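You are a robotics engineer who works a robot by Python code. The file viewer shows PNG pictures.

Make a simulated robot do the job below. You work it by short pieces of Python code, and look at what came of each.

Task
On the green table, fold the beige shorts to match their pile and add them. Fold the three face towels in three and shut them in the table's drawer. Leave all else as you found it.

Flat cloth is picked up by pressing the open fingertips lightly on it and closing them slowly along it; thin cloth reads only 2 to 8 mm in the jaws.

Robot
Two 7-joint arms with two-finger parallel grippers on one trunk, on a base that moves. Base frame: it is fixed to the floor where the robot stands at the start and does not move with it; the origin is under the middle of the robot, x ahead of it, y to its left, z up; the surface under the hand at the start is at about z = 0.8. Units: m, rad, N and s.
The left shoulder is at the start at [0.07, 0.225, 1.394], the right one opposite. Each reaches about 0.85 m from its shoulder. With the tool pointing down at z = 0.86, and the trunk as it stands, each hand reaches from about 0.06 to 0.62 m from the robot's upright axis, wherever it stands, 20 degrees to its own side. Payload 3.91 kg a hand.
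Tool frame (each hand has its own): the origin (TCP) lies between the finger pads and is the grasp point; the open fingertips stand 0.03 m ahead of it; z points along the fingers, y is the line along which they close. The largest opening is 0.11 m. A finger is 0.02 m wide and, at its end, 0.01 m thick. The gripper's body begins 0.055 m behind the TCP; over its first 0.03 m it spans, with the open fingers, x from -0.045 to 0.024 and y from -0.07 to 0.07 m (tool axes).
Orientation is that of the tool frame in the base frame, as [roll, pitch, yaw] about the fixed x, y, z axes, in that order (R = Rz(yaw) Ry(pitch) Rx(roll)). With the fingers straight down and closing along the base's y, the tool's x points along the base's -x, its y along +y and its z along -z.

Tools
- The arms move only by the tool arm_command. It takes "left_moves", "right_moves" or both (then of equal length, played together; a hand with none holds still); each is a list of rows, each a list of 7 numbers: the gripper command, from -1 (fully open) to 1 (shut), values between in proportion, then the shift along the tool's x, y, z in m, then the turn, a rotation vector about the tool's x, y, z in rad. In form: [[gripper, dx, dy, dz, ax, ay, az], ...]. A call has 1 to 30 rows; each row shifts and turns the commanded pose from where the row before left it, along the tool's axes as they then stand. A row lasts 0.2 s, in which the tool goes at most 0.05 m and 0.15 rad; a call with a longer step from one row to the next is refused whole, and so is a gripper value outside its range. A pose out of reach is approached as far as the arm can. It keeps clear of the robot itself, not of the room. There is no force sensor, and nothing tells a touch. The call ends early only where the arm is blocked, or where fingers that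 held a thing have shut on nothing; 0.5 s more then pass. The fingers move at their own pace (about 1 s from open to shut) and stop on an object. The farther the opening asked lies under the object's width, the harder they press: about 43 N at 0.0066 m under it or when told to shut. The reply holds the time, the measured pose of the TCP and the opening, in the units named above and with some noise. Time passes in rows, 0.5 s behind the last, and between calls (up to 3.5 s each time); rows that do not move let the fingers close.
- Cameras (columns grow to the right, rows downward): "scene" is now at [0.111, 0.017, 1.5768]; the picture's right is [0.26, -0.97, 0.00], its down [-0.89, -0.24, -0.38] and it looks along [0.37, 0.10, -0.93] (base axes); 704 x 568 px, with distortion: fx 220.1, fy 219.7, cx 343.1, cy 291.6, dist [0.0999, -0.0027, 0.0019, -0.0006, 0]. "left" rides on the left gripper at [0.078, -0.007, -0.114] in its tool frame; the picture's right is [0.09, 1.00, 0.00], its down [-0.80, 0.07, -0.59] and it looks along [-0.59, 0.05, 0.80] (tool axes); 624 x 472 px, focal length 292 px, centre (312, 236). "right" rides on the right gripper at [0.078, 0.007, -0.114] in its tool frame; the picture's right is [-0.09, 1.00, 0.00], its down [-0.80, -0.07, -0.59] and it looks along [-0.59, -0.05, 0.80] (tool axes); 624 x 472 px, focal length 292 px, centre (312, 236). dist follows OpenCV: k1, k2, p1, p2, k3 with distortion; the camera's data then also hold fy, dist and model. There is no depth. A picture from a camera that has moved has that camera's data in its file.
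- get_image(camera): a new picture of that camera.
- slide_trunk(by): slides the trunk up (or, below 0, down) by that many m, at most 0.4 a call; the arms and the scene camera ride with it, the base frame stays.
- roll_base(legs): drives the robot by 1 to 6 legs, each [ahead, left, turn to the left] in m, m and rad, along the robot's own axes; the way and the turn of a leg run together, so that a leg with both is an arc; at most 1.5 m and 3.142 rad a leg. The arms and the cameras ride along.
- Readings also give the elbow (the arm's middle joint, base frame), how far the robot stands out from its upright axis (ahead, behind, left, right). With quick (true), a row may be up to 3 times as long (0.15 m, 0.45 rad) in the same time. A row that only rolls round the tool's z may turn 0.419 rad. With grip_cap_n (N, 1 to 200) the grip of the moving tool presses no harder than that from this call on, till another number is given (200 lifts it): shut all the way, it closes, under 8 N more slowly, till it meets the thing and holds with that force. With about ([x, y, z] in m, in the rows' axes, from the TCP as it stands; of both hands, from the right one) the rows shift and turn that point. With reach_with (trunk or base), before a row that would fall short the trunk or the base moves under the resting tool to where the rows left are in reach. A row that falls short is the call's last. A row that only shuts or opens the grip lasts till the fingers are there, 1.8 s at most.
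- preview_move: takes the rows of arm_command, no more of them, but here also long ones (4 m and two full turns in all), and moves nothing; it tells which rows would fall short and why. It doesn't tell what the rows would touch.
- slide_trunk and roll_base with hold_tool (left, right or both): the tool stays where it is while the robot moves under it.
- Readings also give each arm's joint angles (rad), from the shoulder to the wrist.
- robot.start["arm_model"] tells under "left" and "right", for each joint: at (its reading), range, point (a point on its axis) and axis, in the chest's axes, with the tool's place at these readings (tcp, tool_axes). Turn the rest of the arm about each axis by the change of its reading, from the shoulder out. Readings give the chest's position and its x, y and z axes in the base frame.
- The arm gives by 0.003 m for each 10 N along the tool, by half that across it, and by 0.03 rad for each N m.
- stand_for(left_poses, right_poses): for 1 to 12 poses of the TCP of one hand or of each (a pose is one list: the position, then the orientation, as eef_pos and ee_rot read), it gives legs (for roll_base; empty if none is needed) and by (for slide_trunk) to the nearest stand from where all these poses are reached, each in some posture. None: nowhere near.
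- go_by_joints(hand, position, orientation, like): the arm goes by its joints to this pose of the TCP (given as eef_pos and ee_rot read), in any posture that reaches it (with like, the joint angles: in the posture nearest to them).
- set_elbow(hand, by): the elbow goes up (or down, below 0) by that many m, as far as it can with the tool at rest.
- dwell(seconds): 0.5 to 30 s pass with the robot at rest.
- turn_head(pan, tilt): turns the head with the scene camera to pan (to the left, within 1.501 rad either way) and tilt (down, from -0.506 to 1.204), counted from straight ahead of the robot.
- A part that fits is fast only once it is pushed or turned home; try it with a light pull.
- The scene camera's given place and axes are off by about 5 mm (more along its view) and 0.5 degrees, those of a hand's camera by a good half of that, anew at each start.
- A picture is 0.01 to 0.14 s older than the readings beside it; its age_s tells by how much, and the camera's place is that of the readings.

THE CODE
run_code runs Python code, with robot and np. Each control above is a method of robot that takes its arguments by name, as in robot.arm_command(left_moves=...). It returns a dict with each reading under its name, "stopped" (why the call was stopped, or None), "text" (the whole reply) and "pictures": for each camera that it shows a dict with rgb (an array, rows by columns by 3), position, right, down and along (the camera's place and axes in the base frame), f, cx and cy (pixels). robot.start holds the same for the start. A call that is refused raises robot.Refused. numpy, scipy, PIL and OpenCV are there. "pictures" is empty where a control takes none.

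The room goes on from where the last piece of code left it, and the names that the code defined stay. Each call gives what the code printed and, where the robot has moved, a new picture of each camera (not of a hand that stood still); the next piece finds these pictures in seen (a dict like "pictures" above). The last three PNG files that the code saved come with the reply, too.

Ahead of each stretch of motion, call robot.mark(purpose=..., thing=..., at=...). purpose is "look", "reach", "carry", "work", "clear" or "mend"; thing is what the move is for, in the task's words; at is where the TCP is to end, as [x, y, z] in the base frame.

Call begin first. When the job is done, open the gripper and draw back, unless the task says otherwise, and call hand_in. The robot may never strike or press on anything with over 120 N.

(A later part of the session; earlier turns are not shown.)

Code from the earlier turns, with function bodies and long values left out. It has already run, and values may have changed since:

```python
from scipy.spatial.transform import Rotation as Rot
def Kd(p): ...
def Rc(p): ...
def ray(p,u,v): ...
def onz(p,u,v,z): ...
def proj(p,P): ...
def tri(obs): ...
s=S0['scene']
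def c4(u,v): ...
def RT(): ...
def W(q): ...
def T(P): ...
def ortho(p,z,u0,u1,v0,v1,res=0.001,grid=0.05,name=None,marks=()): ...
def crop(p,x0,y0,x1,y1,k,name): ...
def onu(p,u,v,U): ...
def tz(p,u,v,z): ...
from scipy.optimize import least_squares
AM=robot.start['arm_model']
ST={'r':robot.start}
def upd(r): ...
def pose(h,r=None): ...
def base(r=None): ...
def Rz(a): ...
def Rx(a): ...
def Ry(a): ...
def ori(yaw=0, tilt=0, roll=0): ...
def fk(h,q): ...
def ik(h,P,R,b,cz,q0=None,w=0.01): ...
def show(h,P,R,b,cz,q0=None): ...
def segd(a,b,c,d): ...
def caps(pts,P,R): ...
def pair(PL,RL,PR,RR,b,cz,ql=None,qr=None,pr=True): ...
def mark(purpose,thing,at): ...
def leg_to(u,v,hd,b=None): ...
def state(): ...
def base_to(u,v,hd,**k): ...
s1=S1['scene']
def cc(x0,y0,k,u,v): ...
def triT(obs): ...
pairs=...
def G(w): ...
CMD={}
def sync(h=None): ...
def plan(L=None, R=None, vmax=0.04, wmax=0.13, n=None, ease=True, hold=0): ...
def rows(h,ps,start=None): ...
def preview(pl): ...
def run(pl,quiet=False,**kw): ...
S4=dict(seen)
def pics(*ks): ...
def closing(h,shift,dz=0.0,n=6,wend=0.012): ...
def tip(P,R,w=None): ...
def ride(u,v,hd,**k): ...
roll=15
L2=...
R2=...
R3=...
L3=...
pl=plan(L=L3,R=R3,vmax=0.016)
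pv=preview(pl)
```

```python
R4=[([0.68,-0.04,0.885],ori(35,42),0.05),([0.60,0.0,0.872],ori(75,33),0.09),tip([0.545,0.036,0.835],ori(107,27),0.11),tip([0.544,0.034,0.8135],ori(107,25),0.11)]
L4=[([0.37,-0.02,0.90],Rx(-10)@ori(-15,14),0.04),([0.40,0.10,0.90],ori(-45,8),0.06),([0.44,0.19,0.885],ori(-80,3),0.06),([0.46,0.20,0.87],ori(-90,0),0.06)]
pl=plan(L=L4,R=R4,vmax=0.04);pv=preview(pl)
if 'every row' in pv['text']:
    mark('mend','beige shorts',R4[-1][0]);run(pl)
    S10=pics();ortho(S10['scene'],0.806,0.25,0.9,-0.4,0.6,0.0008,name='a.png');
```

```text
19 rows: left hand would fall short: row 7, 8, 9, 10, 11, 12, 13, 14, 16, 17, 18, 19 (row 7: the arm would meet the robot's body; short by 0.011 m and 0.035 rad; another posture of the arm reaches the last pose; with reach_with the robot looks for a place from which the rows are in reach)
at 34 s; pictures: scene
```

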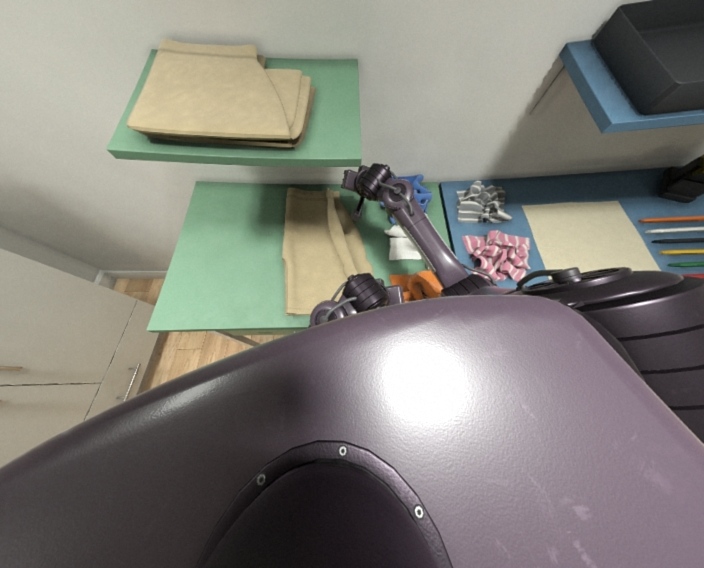

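```python
L4=[([0.39,-0.02,0.88],Rx(-10)@Ry(-18)@ori(-15,0),0.04),([0.43,0.10,0.875],Ry(-18)@ori(-45,0),0.06),([0.46,0.18,0.87],Ry(-14)@ori(-80,0),0.06),([0.48,0.19,0.865],Ry(-10)@ori(-90,0),0.06)]
pl=plan(L=L4,R=R4,vmax=0.04);pv=preview(pl)
if 'every row' in pv['text']:
    mark('mend','beige shorts',R4[-1][0]);run(pl)
    S10=pics();ortho(S10['scene'],0.806,0.25,0.9,-0.4,0.6,0.0008,name='a.png');
```

```text
19 rows: every row is in reach
left at [0.4807 0.189  0.8647] dev [ 0.0007 -0.001  -0.0003] ang 0.004 w 0.061 q [ 0.15 -0.13 -0.23  1.73 -0.41 -1.74 -1.28] elb [0.1  0.18 0.95]
right at [0.5485 0.0213 0.8401] dev [ 0.0008 -0.0006 -0.0006] ang 0.003 w 0.1101 q [ 0.81  0.65 -0.96  1.47 -1.32 -0.24  0.57] elb [ 0.41 -0.32  1.08]
["left joints allow a turn about the tool's z of: [0.349, -1.222]", "right joints allow a turn about the tool's z of: [2.443, -3.84]"]
at 39 s; pictures: scene, right, left, a.png
```

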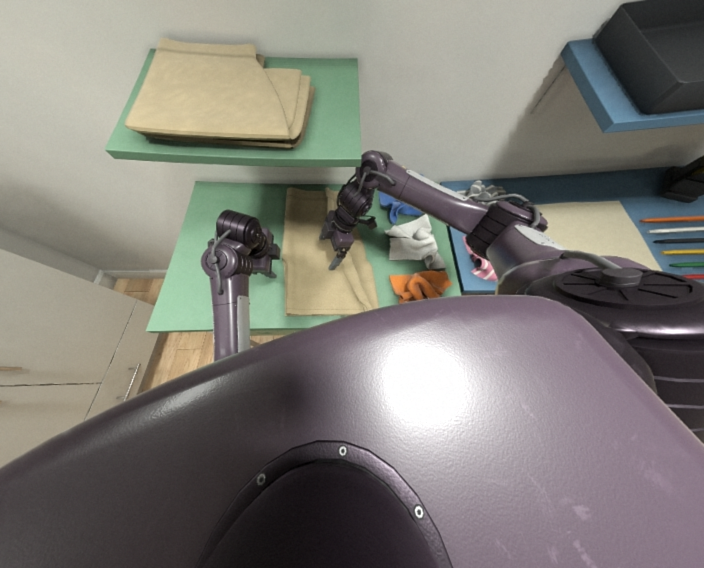

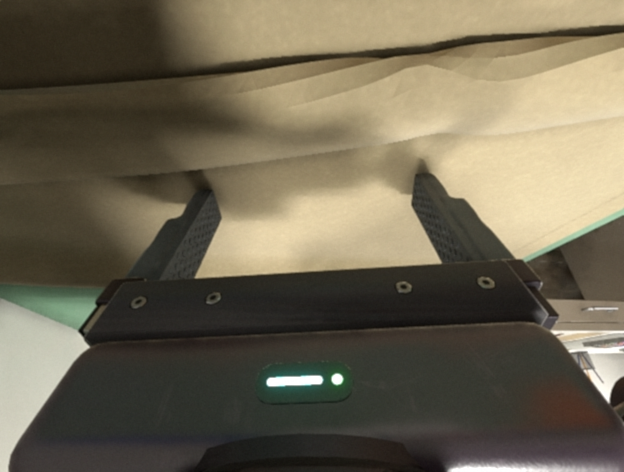

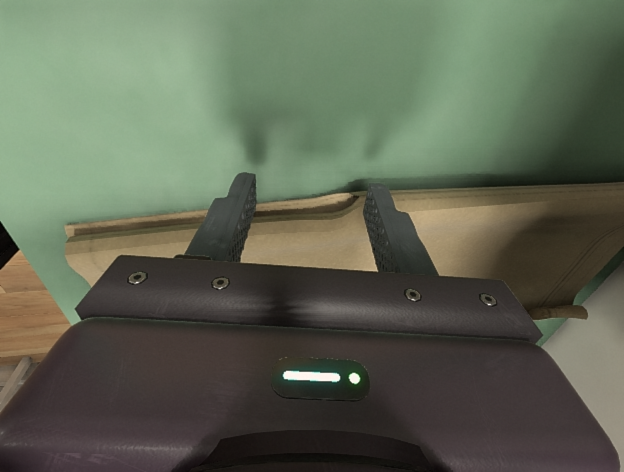

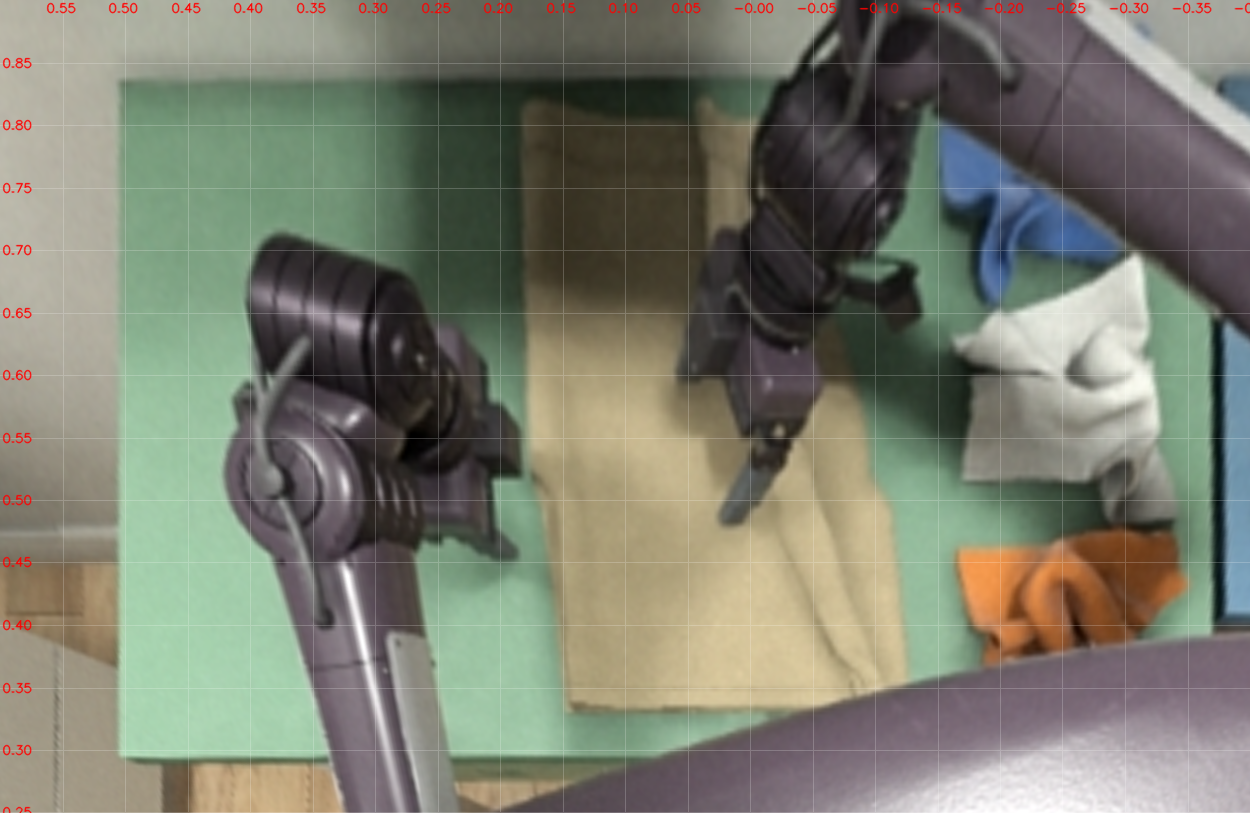

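```python
def joints(h,q=None,r=None):
    r=r or ST['r'];q=r[h+'_joint angles'] if q is None else q
    A=np.array(r['chest axes']).T;o=np.array(r['chest position']);p,R,pts=fk(h,q)
    return np.array([T(o+A@x) for x in list(pts)+[p]])
print(joints('right')[3:].round(3));print(joints('left')[3:].round(3))
R5=[tip([0.551,0.010,0.8125],ori(107,25)),tip([0.57,-0.052,0.8125],ori(107,22)),tip([0.584,-0.098,0.813],ori(107,20)),tip([0.585,-0.115,0.84],ori(105,18))]
pl=plan(R=R5,vmax=0.018);pv=preview(pl)
if 'every row' in pv['text']:
    mark('mend','beige shorts',R5[-1][0]);run(pl);print(joints('right')[3:].round(3))
    S11=pics();ortho(S11['scene'],0.806,0.25,0.9,-0.4,0.6,0.0008,name='a.png');
```

```text
[[ 0.418 -0.323  1.078]
 [ 0.592 -0.097  1.073]
 [ 0.57  -0.057  1.013]
 [ 0.563 -0.035  0.963]
 [ 0.546  0.02   0.841]]
[[0.104 0.175 0.954]
 [0.378 0.208 1.028]
 [0.446 0.187 1.053]
 [0.455 0.187 0.999]
 [0.479 0.186 0.866]]
11 rows: every row is in reach
right at [ 0.588  -0.124   0.8687] dev [ 0.0006 -0.      0.0002] ang 0.003 w 0.1101 q [ 0.95  1.   -1.11  1.56 -1.33 -0.04  0.52] elb [ 0.4  -0.4   1.15]
["right joints allow a turn about the tool's z of: [2.443, -3.665]"]
[[ 0.405 -0.406  1.148]
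 [ 0.609 -0.208  1.121]
 [ 0.6   -0.183  1.05 ]
 [ 0.596 -0.166  0.998]
 [ 0.585 -0.126  0.87 ]]
at 42 s; pictures: scene, right, a.png
```

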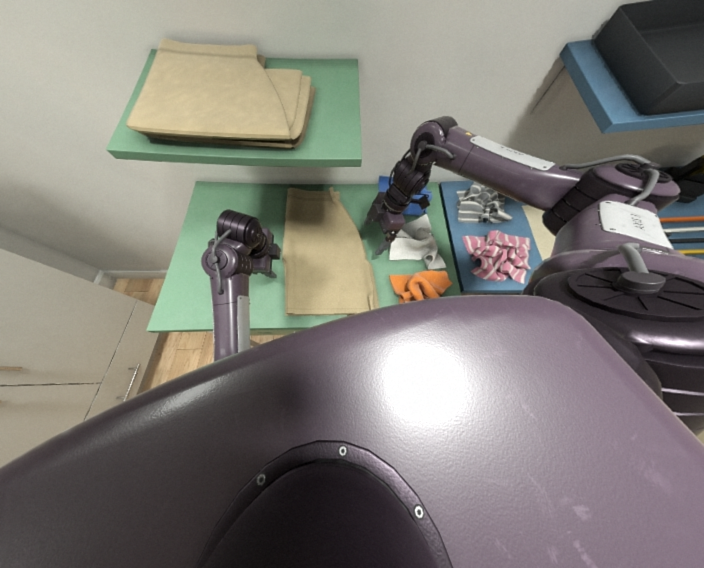

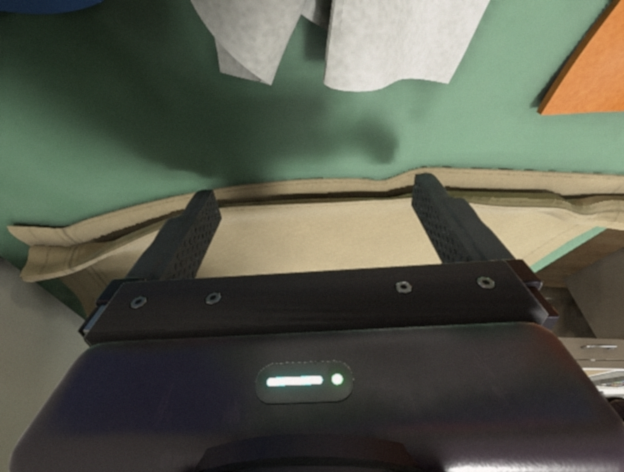

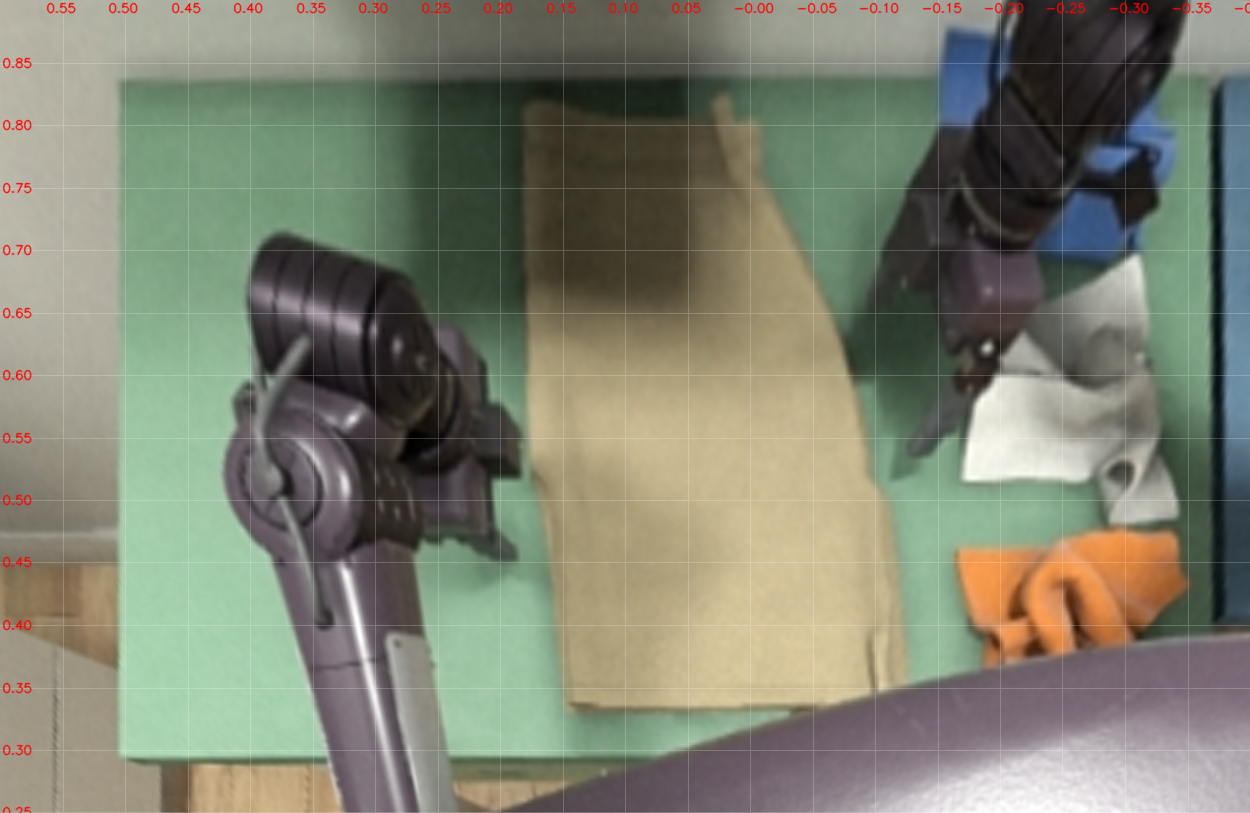

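```python
crop(S11['right'],0,190,160,310,7,'a.png');crop(S11['right'],440,150,624,270,6,'b.png');crop(S11['left'],40,160,624,340,2.4,'c.png')
```

```text
at 42 s; pictures: a.png, b.png, c.png
```

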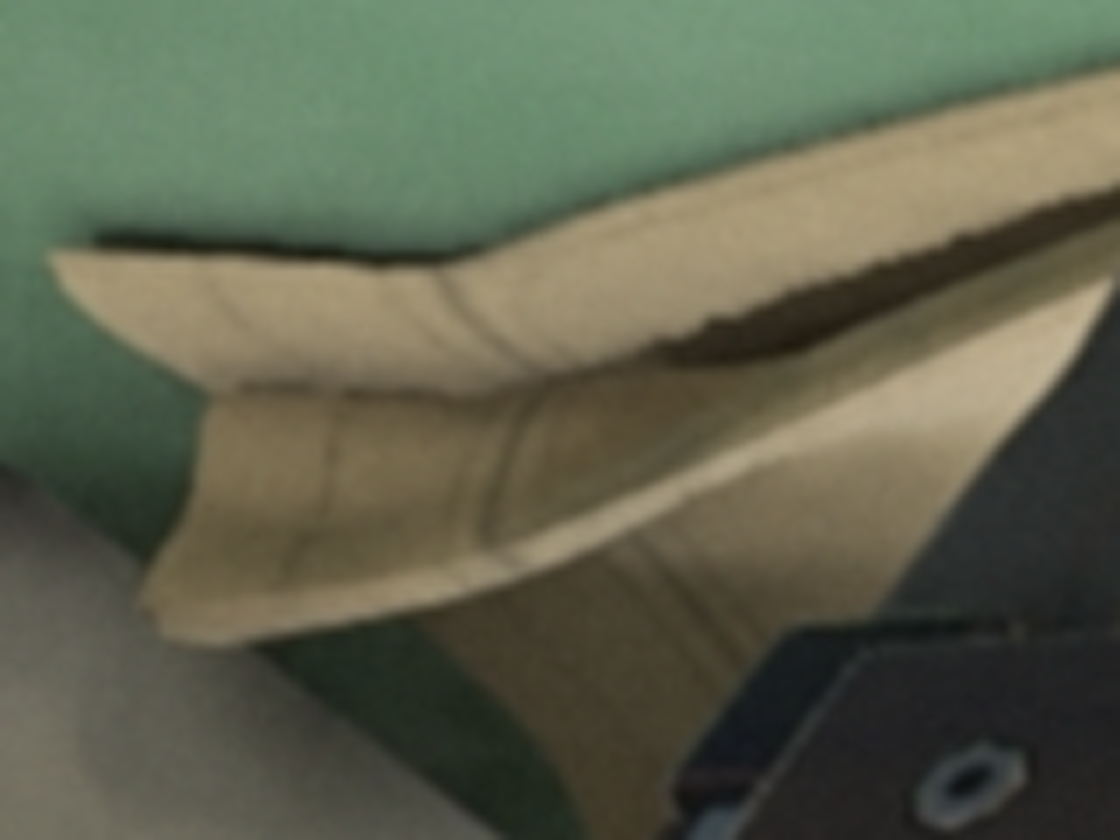

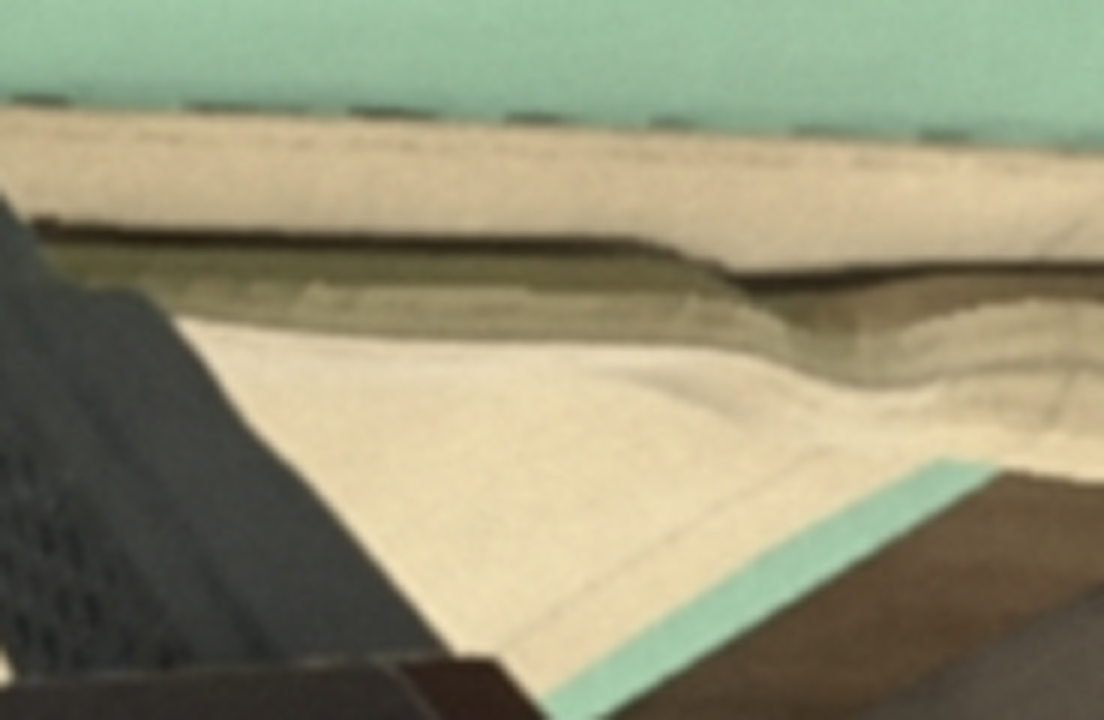

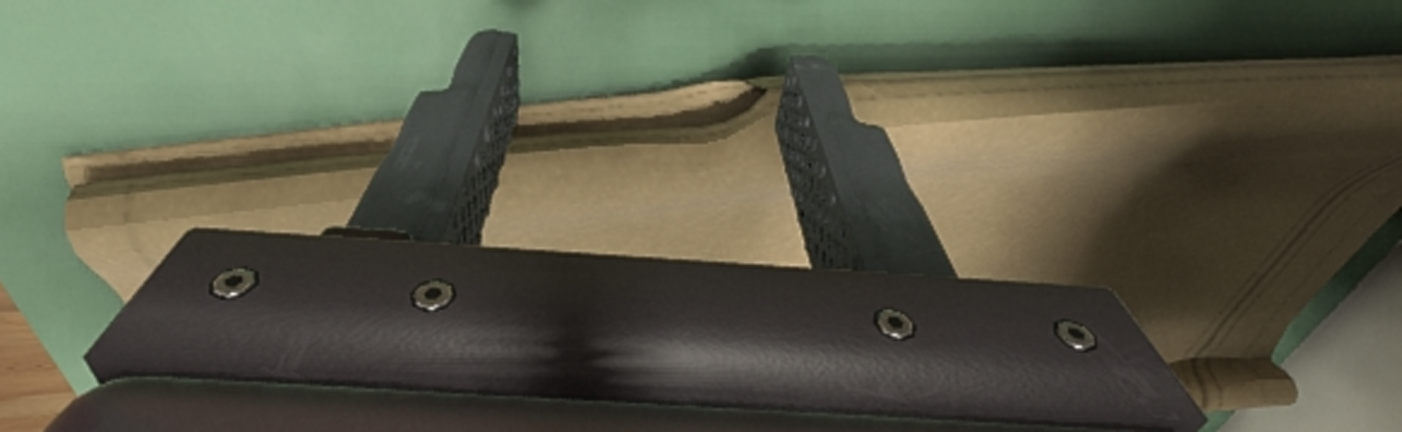

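```python
crop(S4['scene'],230,35,480,175,5.6,'a.png');crop(S11['scene'],100,30,370,170,5.2,'b.png')
```

```text
at 42 s; pictures: a.png, b.png
```

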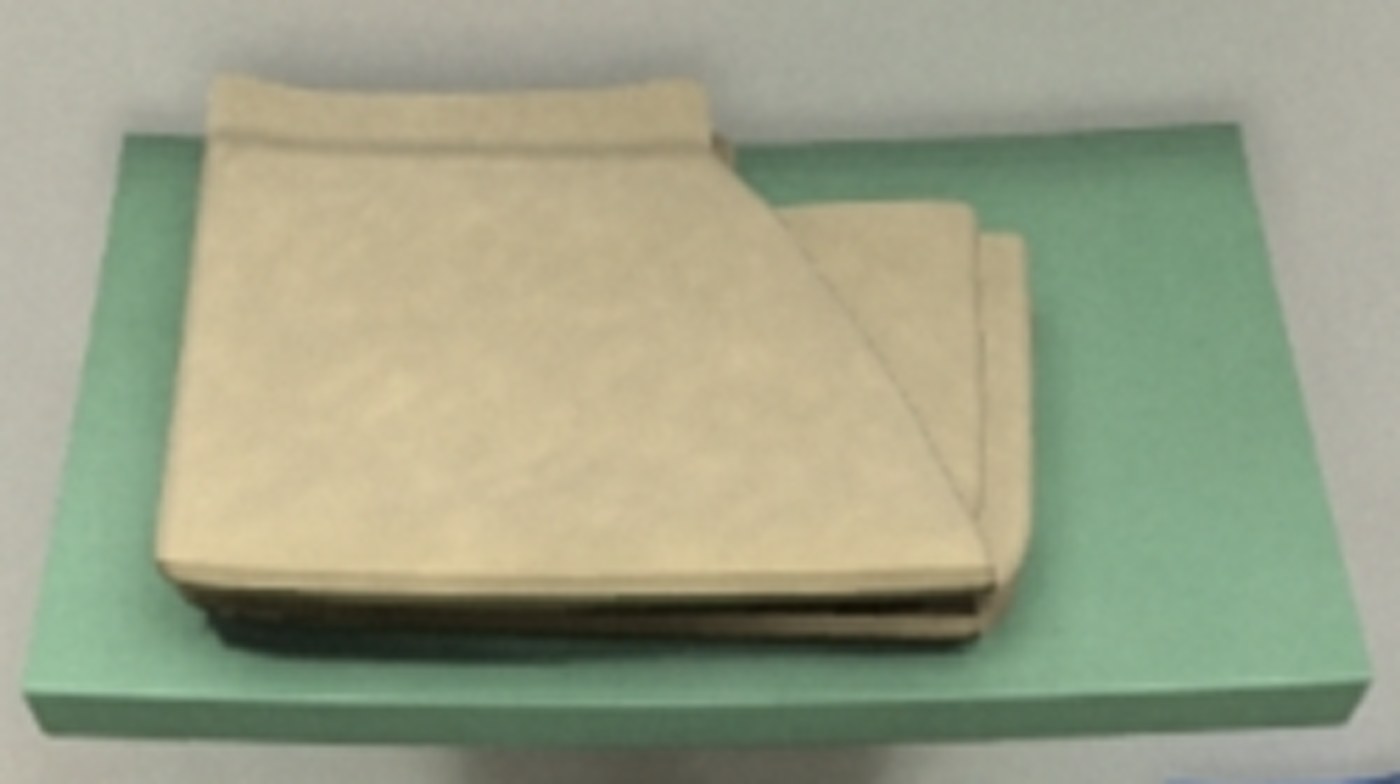

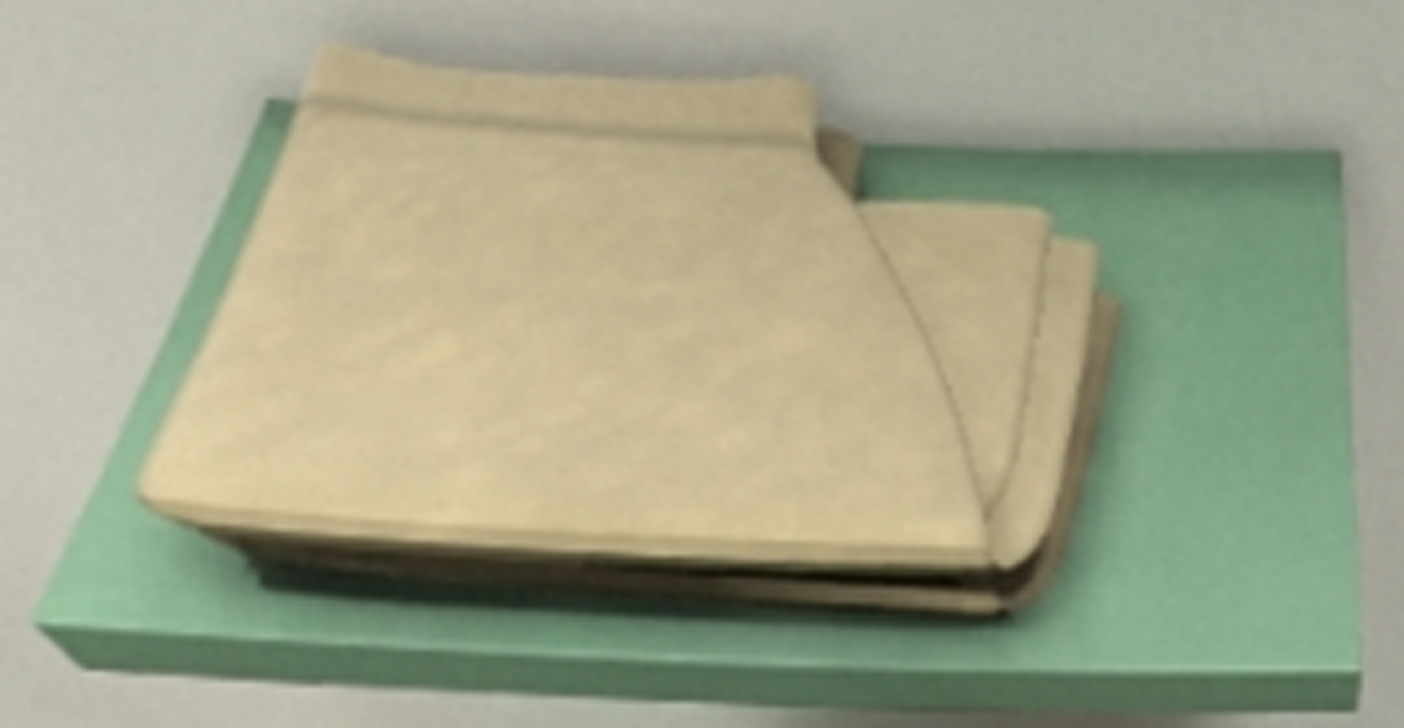

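```python
more={'shelfBL':((125,133),(267,100)),'shelfBR':((1240,123),(1340,152)),'shelfFL':((23,690),(35,620)),'shelfFR':((1372,680),(1363,672)),'shelfFLlow':((47,733),(85,668)),
'pileWL':((213,77),(326,44)),'pileWR':((705,82),(808,79)),'pileFL':((156,557),(137,489)),'pileFR':((994,567),(989,549)),'hem1':((975,204),(1050,210)),'hem2':((1026,234),(1095,242))}
for n,(a,b) in pairs.items():
    c,d=more[n]
    print(n,triT([(s,*cc(185,100,7,*a)),(s1,*cc(250,115,7,*b)),(S4['scene'],*cc(230,35,5.6,*c)),(S11['scene'],*cc(100,30,5.2,*d))]))
ortho(s1,1.152,0.5,0.9,-0.1,0.45,0.0005,name='a.png');
```

```text
shelfBL (array([0.8615, 0.4022, 1.1159]), [0.0007, 0.0009, 0.0005, 0.0002])
shelfBR (array([ 0.8586, -0.0562,  1.1192]), [0.0003, 0.0003, 0.0002, 0.0004])
shelfFL (array([0.5564, 0.4021, 1.1145]), [0.0012, 0.0005, 0.0008, 0.0009])
shelfFR (array([ 0.5568, -0.0589,  1.1163]), [0.001, 0.0002, 0.0007, 0.0007])
shelfFLlow (array([0.5571, 0.4029, 1.0984]), [0.001, 0.0009, 0.0004, 0.0002])
pileWL (array([0.8431, 0.3565, 1.1397]), [0.0011, 0.0022, 0.0009, 0.0019])
pileWR (array([0.8348, 0.1647, 1.146 ]), [0.0005, 0.0005, 0.0002, 0.0003])
pileFL (array([0.5754, 0.3479, 1.1466]), [0.0009, 0.0009, 0.0007, 0.0012])
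pileFR (array([0.5728, 0.0753, 1.1469]), [0.0015, 0.0012, 0.0006, 0.0005])
hem1 (array([0.7709, 0.0643, 1.1406]), [0.0005, 0.0007, 0.0007, 0.0001])
hem2 (array([0.7543, 0.0457, 1.1394]), [0.0004, 0.0001, 0.0001, 0.0002])
at 42 s; pictures: a.png
```

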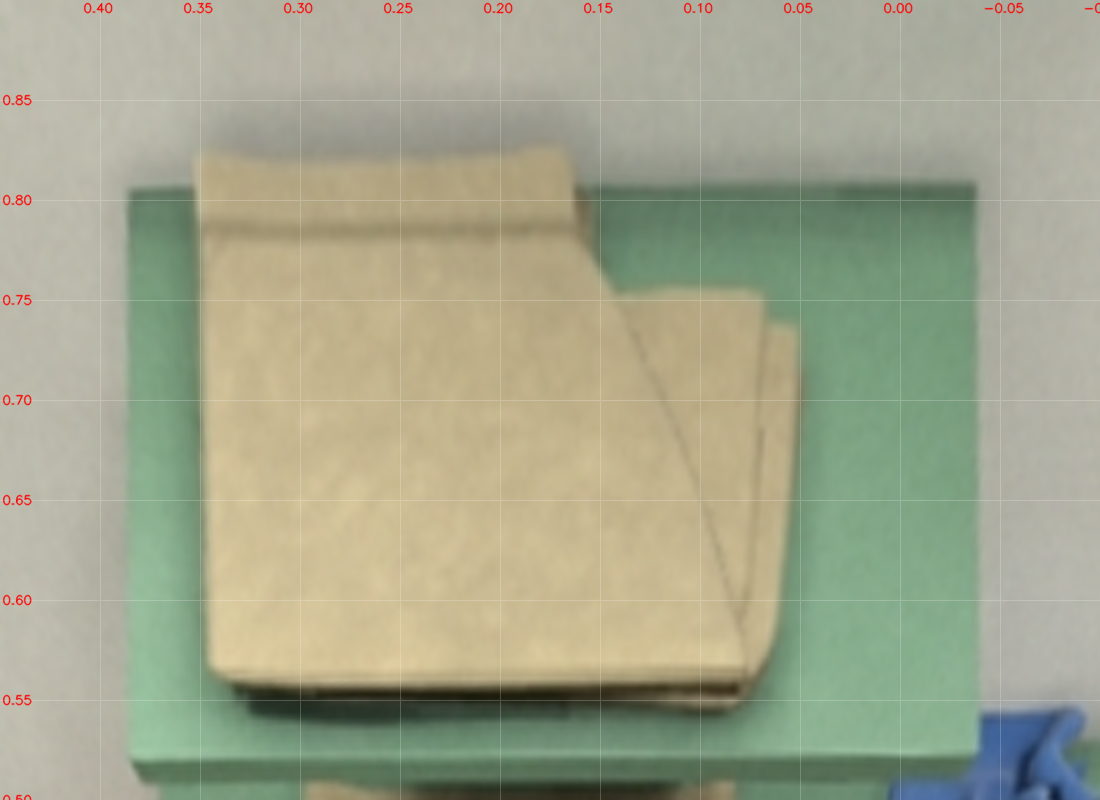

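```python
mark('reach','beige shorts',[0.531,-0.085,0.835])
r=upd(robot.set_elbow(hand='right',by=-0.16));state();print(joints('right')[3:].round(3))
S12=pics()
ortho(S12['right'],0.804,0.3,0.85,-0.2,0.05,0.0006,grid=0.025,name='a.png');ortho(S12['left'],0.806,0.3,0.85,0.05,0.3,0.0006,grid=0.025,name='b.png');
```

```text
t 42.8 stopped None base [ 0.04  -0.036] 20.1 chest z 1.2432
  left [0.4801 0.1898 0.8648] zax [ 0.17 -0.   -0.98] yax [ 0.98 -0.    0.17] w 0.061 q [ 0.15 -0.13 -0.23  1.73 -0.41 -1.74 -1.28] elb [0.1  0.18 0.95]
  right [ 0.5876 -0.1239  0.8685] zax [-0.08  0.3  -0.95] yax [-0.97 -0.26  0.  ] w 0.1101 q [ 0.8   0.94 -0.86  1.53 -1.44 -0.15  0.47] elb [ 0.4  -0.4   1.12]
[[ 0.397 -0.399  1.12 ]
 [ 0.614 -0.213  1.118]
 [ 0.601 -0.183  1.05 ]
 [ 0.596 -0.166  0.998]
 [ 0.585 -0.125  0.87 ]]
at 43 s; pictures: scene, a.png, b.png
```

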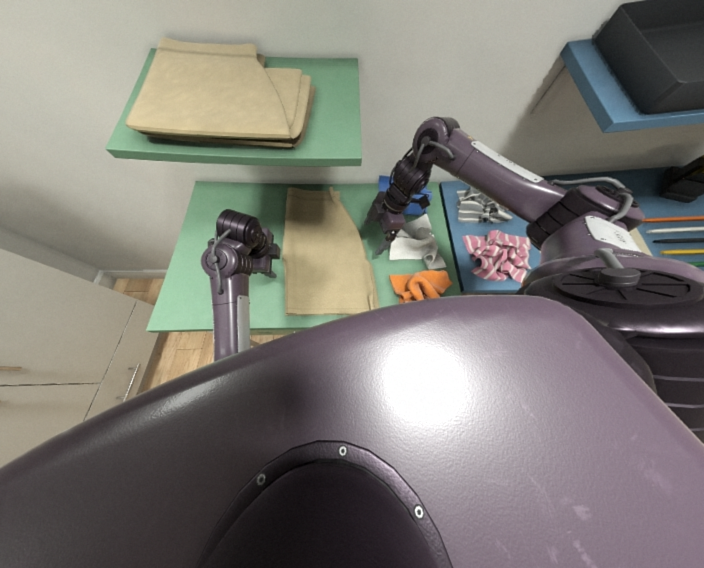

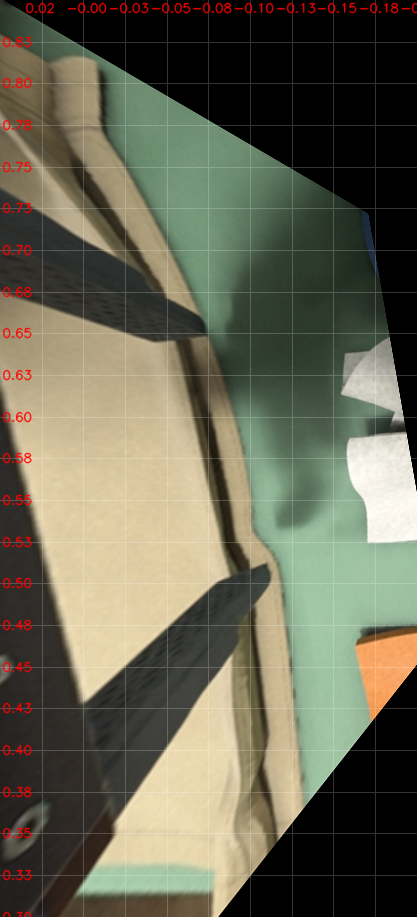

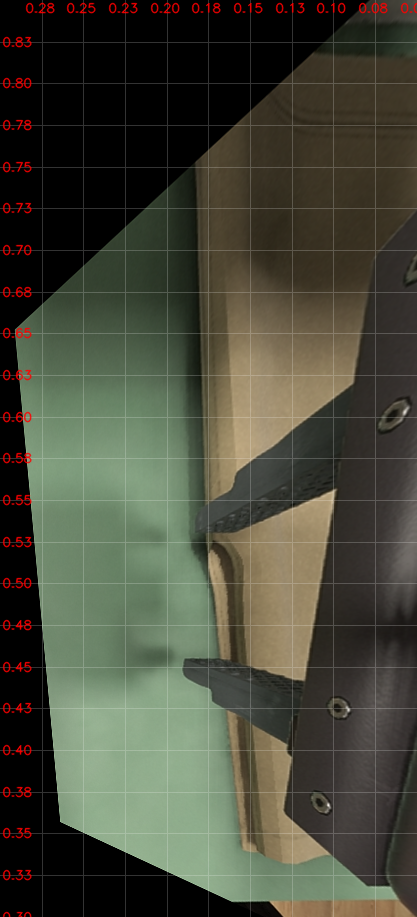

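```python
def simulate(h,ps,q0=None,b=None,cz=None,pr=3,wq=None):
    q=np.array(ST['r'][h+'_joint angles'] if q0 is None else q0);b=base() if b is None else b;cz=cz or ST['r']['chest position'][2];out=[]
    for i,(P,R,w) in enumerate(ps):
        q,e,ea,pts=ik(h,P,R,b,cz,q,w=0.02);out.append((q,e,ea,pts,P,R))
        if pr and (i%pr==0 or i==len(ps)-1): print(i,P.round(2),'q',q.round(2),'e %.3f %.2f'%(e,ea),'elb',pts[3].round(2),'j5',pts[4].round(2),'j6',pts[5].round(2),'shelf gap %.3f'%shelfgap(pts,P,R))
    return out
def boxd(X,lo,hi): return np.linalg.norm(np.maximum(np.maximum(np.array(lo)-X,X-np.array(hi)),0),axis=-1)
def shelfgap(pts,P,R):
    t=np.linspace(0,1,15)[:,None]
    return min(boxd(a+(b-a)*t,[0.556,-0.06,1.097],[0.86,0.404,1.117]).min()-r_ for a,b,r_ in caps(pts,P,R))
sv=dict(CMD);CMD['right']=[np.array([0.754,-0.0572,0.8906]),Rx(20)@ori(0,45),0.024]
o=simulate('right',plan(R=R4)['right'],q0=[0.31,0.38,-0.21,1.52,-0.32,-0.88,1.11],pr=6);CMD.update(sv)
print('actual [0.81 0.65 -0.96 1.47 -1.32 -0.24 0.57]')
R6=[tip([0.54,-0.095,0.835],ori(92,12),0.06),tip([0.531,-0.086,0.806],ori(90,10),0.055)]
o=simulate('right',plan(R=R6)['right'],pr=1)
```

```text
0 [ 0.75 -0.06  0.89] q [ 0.29  0.41 -0.2   1.54 -0.36 -0.87  1.09] e 0.000 0.00 elb [ 0.31 -0.29  0.98] j5 [ 0.56 -0.16  1.02] j6 [ 0.61 -0.1   1.02] shelf gap 0.041
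6 [ 0.67 -0.04  0.88] q [ 0.26  0.55 -0.23  1.68 -0.86 -0.78  0.91] e 0.000 0.00 elb [ 0.32 -0.33  1.  ] j5 [ 0.55 -0.18  1.05] j6 [ 0.57 -0.11  1.03] shelf gap 0.038
12 [0.59 0.01 0.87] q [ 0.46  0.55 -0.36  1.55 -1.38 -0.52  0.71] e 0.000 0.00 elb [ 0.36 -0.32  1.02] j5 [ 0.59 -0.15  1.07] j6 [ 0.57 -0.09  1.03] shelf gap 0.023
17 [0.55 0.02 0.84] q [ 0.68  0.59 -0.74  1.44 -1.42 -0.35  0.5 ] e 0.000 0.00 elb [ 0.4  -0.31  1.05] j5 [ 0.6  -0.1   1.07] j6 [ 0.57 -0.05  1.01] shelf gap -0.000
actual [0.81 0.65 -0.96 1.47 -1.32 -0.24 0.57]
0 [ 0.57 -0.12  0.87] q [ 0.76  0.98 -0.85  1.61 -1.42 -0.18  0.59] e 0.000 0.00 elb [ 0.39 -0.4   1.12] j5 [ 0.6  -0.2   1.12] j6 [ 0.58 -0.17  1.05] shelf gap 0.071
1 [ 0.55 -0.11  0.87] q [ 0.72  0.98 -0.86  1.74 -1.42 -0.28  0.82] e 0.000 0.00 elb [ 0.39 -0.4   1.12] j5 [ 0.57 -0.18  1.12] j6 [ 0.55 -0.15  1.05] shelf gap 0.052
2 [ 0.53 -0.09  0.85] q [ 0.71  0.93 -0.9   1.76 -1.42 -0.37  0.94] e 0.000 0.00 elb [ 0.39 -0.39  1.11] j5 [ 0.56 -0.16  1.1 ] j6 [ 0.53 -0.13  1.04] shelf gap 0.040
3 [ 0.53 -0.09  0.84] q [ 0.7   0.91 -0.92  1.74 -1.4  -0.4   0.94] e 0.000 0.00 elb [ 0.39 -0.39  1.1 ] j5 [ 0.55 -0.15  1.09] j6 [ 0.53 -0.12  1.02] shelf gap 0.040
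at 43 s; pictures: none, as the robot has not moved
```

```python
def oL(f,t=0): return Ry(-f)@ori(-90,t)
def oR(f,t=0): return Ry(-f)@ori(90,t)
vL,vR=0.160,-0.086
Lg=[tip([0.525,0.165,0.83],oL(2),0.055),tip([0.531,vL,0.8005],oL(0),0.055)]
Rg=[tip([0.54,-0.095,0.832],ori(94,10),0.06),tip([0.531,vR,0.8015],ori(92,6),0.055)]
up=[([0.525,0.0,0.825],15),([0.50,0.0,0.88],28),([0.485,0.01,0.95],34)]
Lu=[tip([p[0],vL+p[1],p[2]],oL(f)) for p,f in up];Ru=[tip([p[0],vR+p[1],p[2]],oR(f)) for p,f in up]
sh=0.172
pth=[([0.49,0.06,1.28],45),([0.52,0.13,1.40],55),([0.66,sh,1.43],58),([0.815,sh,1.41],58),([0.745,sh,1.322],62),([0.66,sh,1.25],68),([0.59,sh,1.168],78),([0.53,sh,1.18],78)]
Lp=[tip([p[0],vL+p[1],p[2]-0.2],oL(f)) for p,f in pth];Rp=[tip([p[0],vR+p[1],p[2]-0.2],oR(f)) for p,f in pth]
preview(plan(L=Lg,R=Rg));preview(plan(L=Lg+Lu,R=Rg+Ru));pl=plan(L=Lg+Lu+Lp,R=Rg+Ru+Rp);preview(pl)
pl=plan(L=Lg+Lu,R=Rg+Ru)
o=simulate('left',pl['left'],pr=2);o=simulate('right',pl['right'],pr=2)
```

```text
4 rows: every row is in reach
10 rows: every row is in reach
35 rows: left hand would fall short: row 11, 12, 13, 14, 15, 16, 17, 18 (row 11: the arm would meet the robot's body; short by 0.04 m and 0.0 rad; another posture of the arm reaches the last pose; with reach_with the robot looks for a place from which the rows are in reach)
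right hand would fall short: row 17, 18 (row 17: the arm would meet the robot's body; short by 0.062 m and 0.087 rad; another posture of the arm reaches the last pose; with reach_with the robot looks for a place from which the rows are in reach)
0 [0.49 0.18 0.86] q [ 0.22 -0.15 -0.27  1.63 -0.39 -1.77 -1.25] e 0.000 0.00 elb [0.13 0.18 0.96] j5 [0.4  0.2  1.03] j6 [0.47 0.18 1.05] shelf gap 0.047
2 [0.53 0.16 0.84] q [ 0.4  -0.2  -0.3   1.3  -0.34 -1.75 -1.23] e 0.000 0.00 elb [0.18 0.19 0.98] j5 [0.46 0.19 1.01] j6 [0.53 0.16 1.03] shelf gap 0.025
4 [0.52 0.16 0.85] q [ 0.27 -0.12 -0.36  1.52 -0.35 -1.63 -1.19] e 0.000 0.00 elb [0.14 0.2  0.96] j5 [0.42 0.19 1.02] j6 [0.48 0.16 1.03] shelf gap 0.046
6 [0.49 0.16 0.89] q [ 0.1   0.01 -0.43  1.88 -0.35 -1.51 -1.13] e 0.000 0.00 elb [0.08 0.22 0.95] j5 [0.35 0.19 1.04] j6 [0.41 0.16 1.07] shelf gap 0.098
8 [0.47 0.17 0.96] q [ 0.04  0.01 -0.39  2.11 -0.37 -1.56 -1.16] e 0.000 0.00 elb [0.06 0.21 0.94] j5 [0.31 0.2  1.08] j6 [0.37 0.17 1.12] shelf gap 0.072
9 [0.47 0.17 0.97] q [ 0.04 -0.01 -0.37  2.14 -0.37 -1.59 -1.18] e 0.000 0.00 elb [0.06 0.2  0.94] j5 [0.31 0.2  1.09] j6 [0.36 0.17 1.13] shelf gap 0.069
0 [ 0.57 -0.12  0.87] q [ 0.76  0.97 -0.86  1.62 -1.42 -0.19  0.59] e 0.000 0.00 elb [ 0.39 -0.4   1.12] j5 [ 0.6  -0.2   1.12] j6 [ 0.58 -0.17  1.05] shelf gap 0.069
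2 [ 0.53 -0.09  0.84] q [ 0.77  0.88 -0.98  1.71 -1.45 -0.41  0.94] e 0.000 0.00 elb [ 0.4  -0.38  1.1 ] j5 [ 0.56 -0.14  1.09] j6 [ 0.53 -0.11  1.03] shelf gap 0.026
4 [ 0.52 -0.09  0.85] q [ 0.88  0.89 -1.19  1.88 -1.45 -0.63  1.21] e 0.000 0.00 elb [ 0.41 -0.37  1.12] j5 [ 0.51 -0.1   1.1 ] j6 [ 0.48 -0.09  1.03] shelf gap 0.012
6 [ 0.49 -0.09  0.89] q [ 1.27  0.91 -1.64  2.19 -1.45 -0.78  1.63] e 0.000 0.00 elb [ 0.44 -0.36  1.18] j5 [ 0.43 -0.08  1.14] j6 [ 0.41 -0.09  1.06] shelf gap 0.077
8 [ 0.47 -0.08  0.96] q [ 1.88  0.65 -2.12  2.41 -1.45 -0.6   2.12] e 0.000 0.00 elb [ 0.47 -0.29  1.31] j5 [ 0.36 -0.06  1.19] j6 [ 0.37 -0.08  1.12] shelf gap 0.073
9 [ 0.47 -0.08  0.97] q [ 1.95  0.61 -2.13  2.43 -1.45 -0.55  2.17] e 0.000 0.00 elb [ 0.46 -0.29  1.33] j5 [ 0.35 -0.05  1.2 ] j6 [ 0.36 -0.08  1.13] shelf gap 0.070
at 43 s; pictures: scene
```

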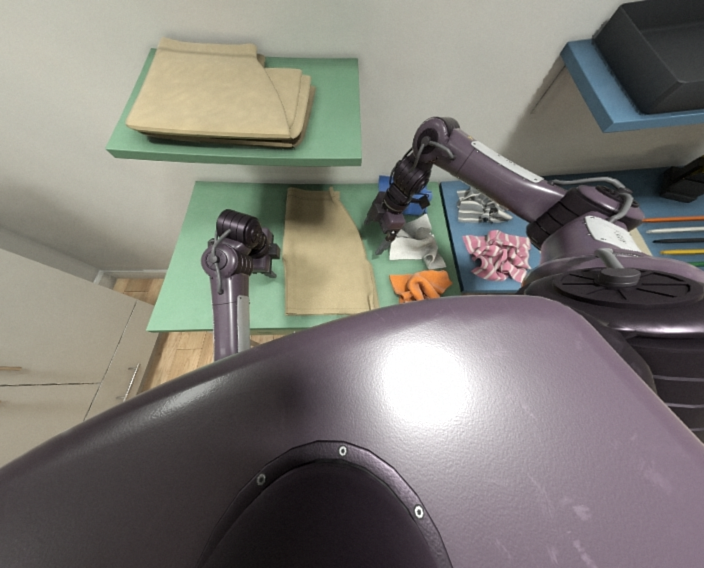

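```python
def selfmotion(h,q,dz,steps=12):
    q=np.array(q,float);p0,R0,pts=fk(h,q);z0=pts[3][2];lo,hi=np.array(AM[h]['range']).T
    for k in range(1,steps+1):
        qp=np.clip(q,lo+.021,hi-.021)
        def f(x):
            p,r_,pt=fk(h,x);return np.r_[(p-p0)*30,Rot.from_matrix(R0.T@r_).as_rotvec()*10,(pt[3][2]-z0-dz*k/steps)*1.0,0.01*(x-qp)]
        q=least_squares(f,qp,bounds=(lo+.02,hi-.02)).x
    return q,fk(h,q)[2][3][2]-z0
b2=np.array([-0.02,0.12,0.]);sv=dict(CMD)
def moved(P,R,b0,b1,dz=0):
    M=Rz(np.degrees(b1[2]-b0[2]));return M@(P-np.r_[b0[:2],0])+np.r_[b1[:2],dz],M@R
for cz in (1.33,):
    for h in CMD: P,R=moved(sv[h][0],sv[h][1],base(),b2,cz-1.243);CMD[h]=[P,R,sv[h][2]];print(h,P)
    qn2={'left':[0.3,0.1,-0.4,1.3,0,-1.6,-1.2],'right':[0.3,0.1,0,1.3,0,-1.6,-1.5]}
    for tl in (0,20,35):
        pl=plan(R=[([0.50,-0.10,0.89],oR(tl,5))]);o=simulate('right',pl['right'],b=b2,cz=cz,pr=0);print(tl,o[-1][0].round(2),o[-1][3][3],selfmotion('right',o[-1][0],-0.2))
    pl=plan(L=Lg+Lu,R=Rg+Ru)
    ol=simulate('left',pl['left'],b=b2,cz=cz,pr=3);orr=simulate('right',pl['right'],q0=qn2['right'],b=b2,cz=cz,pr=3)
    for h in CMD: CMD[h]=[pl[h][-1][0]+[0,0,1.44-cz],pl[h][-1][1],0]
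    pl=plan(L=[tip([p[0],vL+p[1],p[2]],oL(f)) for p,f in pth],R=[tip([p[0],vR+p[1],p[2]],oR(f)) for p,f in pth])
    simulate('left',pl['left'],q0=ol[-1][0],b=b2,cz=1.44,pr=3);simulate('right',pl['right'],q0=orr[-1][0],b=b2,cz=1.44,pr=3)
CMD.update(sv)
```

```text
left [0.4709 0.181  0.952 ]
right [ 0.4639 -0.1508  0.9555]
0 [ 0.91  0.65 -1.07  1.24 -1.41 -0.42  0.41] [ 0.2549 -0.2679  1.1844] (array([ 0.8579,  0.6239, -0.9722,  1.2276, -1.4461, -0.4864,  0.3854]), np.float64(-0.010939647502113209))
20 [ 0.69  0.86 -1.02  1.62 -0.99 -0.61  0.32] [ 0.1928 -0.3171  1.1757] (array([ 0.0424, -0.0472,  0.1707,  1.6896, -0.4883, -1.3748, -1.2686]), np.float64(-0.1441549000208576))
35 [ 0.53  0.98 -1.07  1.78 -0.48 -0.69  0.06] [ 0.1522 -0.3405  1.1782] (array([-0.1254, -0.0057,  0.1059,  1.7924, -0.3094, -1.0475, -1.3846]), np.float64(-0.14827822421986714))
0 [0.48 0.18 0.94] q [ 0.19 -0.12 -0.28  1.66 -0.37 -1.73 -1.21] e 0.000 0.00 elb [0.13 0.31 1.04] j5 [0.39 0.23 1.11] j6 [0.45 0.19 1.13] shelf gap 0.054
3 [0.52 0.17 0.86] q [ 0.39 -0.13 -0.33  1.19 -0.2  -1.56 -1.02] e 0.000 0.00 elb [0.18 0.3  1.06] j5 [0.45 0.21 1.05] j6 [0.51 0.17 1.05] shelf gap 0.009
6 [0.52 0.16 0.85] q [ 0.32 -0.03 -0.48  1.28 -0.13 -1.39 -0.96] e 0.000 0.00 elb [0.16 0.33 1.05] j5 [0.42 0.2  1.03] j6 [0.48 0.16 1.03] shelf gap 0.048
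9 [0.48 0.16 0.93] q [ 0.25  0.3  -0.82  1.8   0.09 -1.38 -0.79] e 0.000 0.00 elb [0.14 0.42 1.05] j5 [0.33 0.21 1.08] j6 [0.38 0.16 1.09] shelf gap 0.080
11 [0.47 0.17 0.97] q [ 0.26  0.37 -0.84  1.94  0.11 -1.45 -0.78] e 0.000 0.00 elb [0.14 0.44 1.06] j5 [0.31 0.22 1.11] j6 [0.36 0.17 1.13] shelf gap 0.069
0 [ 0.48 -0.14  0.95] q [ 0.3  -0.19  0.43  1.64  0.   -1.94 -1.88] e 0.000 0.00 elb [ 0.16 -0.05  1.05] j5 [ 0.41 -0.17  1.11] j6 [ 0.48 -0.2   1.13] shelf gap 0.103
3 [ 0.54 -0.1   0.87] q [ 0.4  -0.1   0.22  1.22  0.   -1.64 -1.81] e 0.000 0.00 elb [ 0.19 -0.08  1.06] j5 [ 0.47 -0.12  1.05] j6 [ 0.54 -0.14  1.05] shelf gap 0.039
6 [ 0.52 -0.09  0.85] q [ 0.16 -0.02 -0.04  1.45  0.13 -1.4  -1.66] e 0.000 0.00 elb [ 0.12 -0.09  1.04] j5 [ 0.41 -0.08  1.03] j6 [ 0.48 -0.09  1.03] shelf gap 0.052
9 [ 0.48 -0.08  0.93] q [-0.15  0.01 -0.09  1.96  0.16 -1.26 -1.66] e 0.000 0.00 elb [ 0.03 -0.1   1.03] j5 [ 0.31 -0.08  1.08] j6 [ 0.38 -0.08  1.09] shelf gap 0.083
11 [ 0.47 -0.08  0.97] q [-0.17  0.07 -0.15  2.09  0.22 -1.32 -1.62] e 0.000 0.00 elb [ 0.02 -0.12  1.03] j5 [ 0.29 -0.07  1.11] j6 [ 0.36 -0.08  1.13] shelf gap 0.070
0 [0.47 0.17 1.11] q [ 0.27  0.37 -0.82  1.98  0.1  -1.49 -0.79] e 0.000 0.00 elb [0.14 0.44 1.17] j5 [0.31 0.22 1.24] j6 [0.36 0.17 1.26] shelf gap 0.057
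3 [0.47 0.19 1.22] q [ 0.33  0.34 -0.69  2.19  0.08 -1.7  -0.9 ] e 0.000 0.00 elb [0.16 0.44 1.17] j5 [0.31 0.24 1.32] j6 [0.35 0.19 1.37] shelf gap 0.096
6 [0.47 0.23 1.33] q [ 0.43  0.26 -0.5   2.33  0.08 -1.87 -1.09] e 0.000 0.00 elb [0.19 0.42 1.18] j5 [0.3  0.27 1.4 ] j6 [0.33 0.23 1.46] shelf gap 0.192
9 [0.5  0.3  1.42] q [ 0.57  0.14 -0.24  2.3   0.11 -1.88 -1.4 ] e 0.000 0.00 elb [0.23 0.39 1.2 ] j5 [0.32 0.31 1.46] j6 [0.35 0.3  1.53] shelf gap 0.276
12 [0.61 0.33 1.44] q [ 0.74  0.03 -0.08  1.93  0.09 -1.67 -1.57] e 0.000 0.00 elb [0.27 0.36 1.23] j5 [0.41 0.33 1.48] j6 [0.45 0.33 1.55] shelf gap 0.259
15 [0.73 0.33 1.44] q [ 0.97 -0.01 -0.05  1.44  0.07 -1.4  -1.59] e 0.000 0.00 elb [0.31 0.34 1.29] j5 [0.51 0.33 1.49] j6 [0.57 0.33 1.54] shelf gap 0.249
18 [0.76 0.33 1.38] q [ 0.92 -0.02 -0.04  1.32  0.06 -1.2  -1.59] e 0.000 0.00 elb [0.3  0.34 1.27] j5 [0.54 0.33 1.43] j6 [0.6  0.33 1.48] shelf gap 0.228
21 [0.68 0.33 1.3 ] q [ 0.48  0.   -0.06  1.73  0.07 -1.09 -1.59] e 0.000 0.00 elb [0.21 0.35 1.18] j5 [0.45 0.33 1.34] j6 [0.51 0.33 1.38] shelf gap 0.146
24 [0.6  0.33 1.22] q [ 0.04  0.02 -0.08  1.95  0.08 -0.72 -1.58] e 0.000 0.00 elb [0.08 0.35 1.14] j5 [0.35 0.33 1.24] j6 [0.42 0.33 1.27] shelf gap 0.055
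27 [0.51 0.33 1.18] q [-0.32  0.05 -0.09  2.15  0.11 -0.46 -1.58] e 0.000 0.00 elb [-0.02  0.36  1.15] j5 [0.25 0.33 1.2 ] j6 [0.33 0.33 1.22] shelf gap 0.044
28 [0.5  0.33 1.19] q [-0.37  0.05 -0.09  2.2   0.11 -0.47 -1.59] e 0.000 0.00 elb [-0.04  0.36  1.15] j5 [0.24 0.33 1.21] j6 [0.31 0.33 1.23] shelf gap 0.054
0 [ 0.47 -0.07  1.11] q [-0.15  0.1  -0.17  2.13  0.23 -1.37 -1.61] e 0.000 0.00 elb [ 0.03 -0.13  1.14] j5 [ 0.29 -0.07  1.23] j6 [ 0.36 -0.07  1.26] shelf gap 0.058
3 [ 0.47 -0.05  1.22] q [ 0.05  0.25 -0.3   2.31  0.25 -1.62 -1.43] e 0.000 0.00 elb [ 0.09 -0.17  1.15] j5 [ 0.29 -0.06  1.32] j6 [ 0.35 -0.05  1.37] shelf gap 0.096
6 [ 0.47 -0.01  1.33] q [ 0.39  0.28 -0.44  2.36  0.18 -1.85 -1.23] e 0.000 0.00 elb [ 0.18 -0.18  1.18] j5 [ 0.3  -0.04  1.4 ] j6 [ 0.33 -0.01  1.46] shelf gap 0.192
9 [0.5  0.05 1.42] q [ 0.76  0.19 -0.59  2.19  0.11 -1.92 -1.06] e 0.000 0.00 elb [ 0.27 -0.15  1.24] j5 [0.33 0.02 1.46] j6 [0.35 0.05 1.53] shelf gap 0.273
12 [0.61 0.08 1.44] q [ 0.94  0.06 -0.58  1.77  0.09 -1.68 -1.08] e 0.000 0.00 elb [ 0.3  -0.11  1.28] j5 [0.42 0.05 1.49] j6 [0.45 0.08 1.55] shelf gap 0.252
15 [0.73 0.09 1.44] q [ 1.11 -0.06 -0.48  1.27  0.05 -1.38 -1.13] e 0.000 0.00 elb [ 0.33 -0.07  1.32] j5 [0.52 0.06 1.49] j6 [0.57 0.09 1.54] shelf gap 0.259
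18 [0.76 0.09 1.38] q [ 1.07 -0.05 -0.52  1.13  0.08 -1.19 -1.12] e 0.000 0.00 elb [ 0.32 -0.08  1.31] j5 [0.54 0.06 1.44] j6 [0.6  0.09 1.48] shelf gap 0.236
21 [0.68 0.09 1.3 ] q [ 0.79  0.19 -0.79  1.56  0.29 -1.18 -1.05] e 0.000 0.00 elb [ 0.27 -0.14  1.24] j5 [0.46 0.05 1.34] j6 [0.51 0.09 1.38] shelf gap 0.146
24 [0.6  0.09 1.22] q [ 0.72  0.41 -1.25  1.73  0.83 -1.01 -1.07] e 0.000 0.00 elb [ 0.24 -0.2   1.23] j5 [0.37 0.06 1.23] j6 [0.42 0.09 1.27] shelf gap 0.055
27 [0.51 0.09 1.18] q [ 0.6   0.41 -1.47  1.86  1.34 -0.83 -1.38] e 0.000 0.00 elb [ 0.21 -0.2   1.21] j5 [0.27 0.08 1.18] j6 [0.33 0.09 1.22] shelf gap 0.044
28 [0.5  0.09 1.19] q [ 0.59  0.41 -1.48  1.9   1.4  -0.82 -1.45] e 0.000 0.00 elb [ 0.21 -0.2   1.21] j5 [0.25 0.08 1.18] j6 [0.31 0.09 1.23] shelf gap 0.054
at 43 s; pictures: none, as the robot has not moved
```

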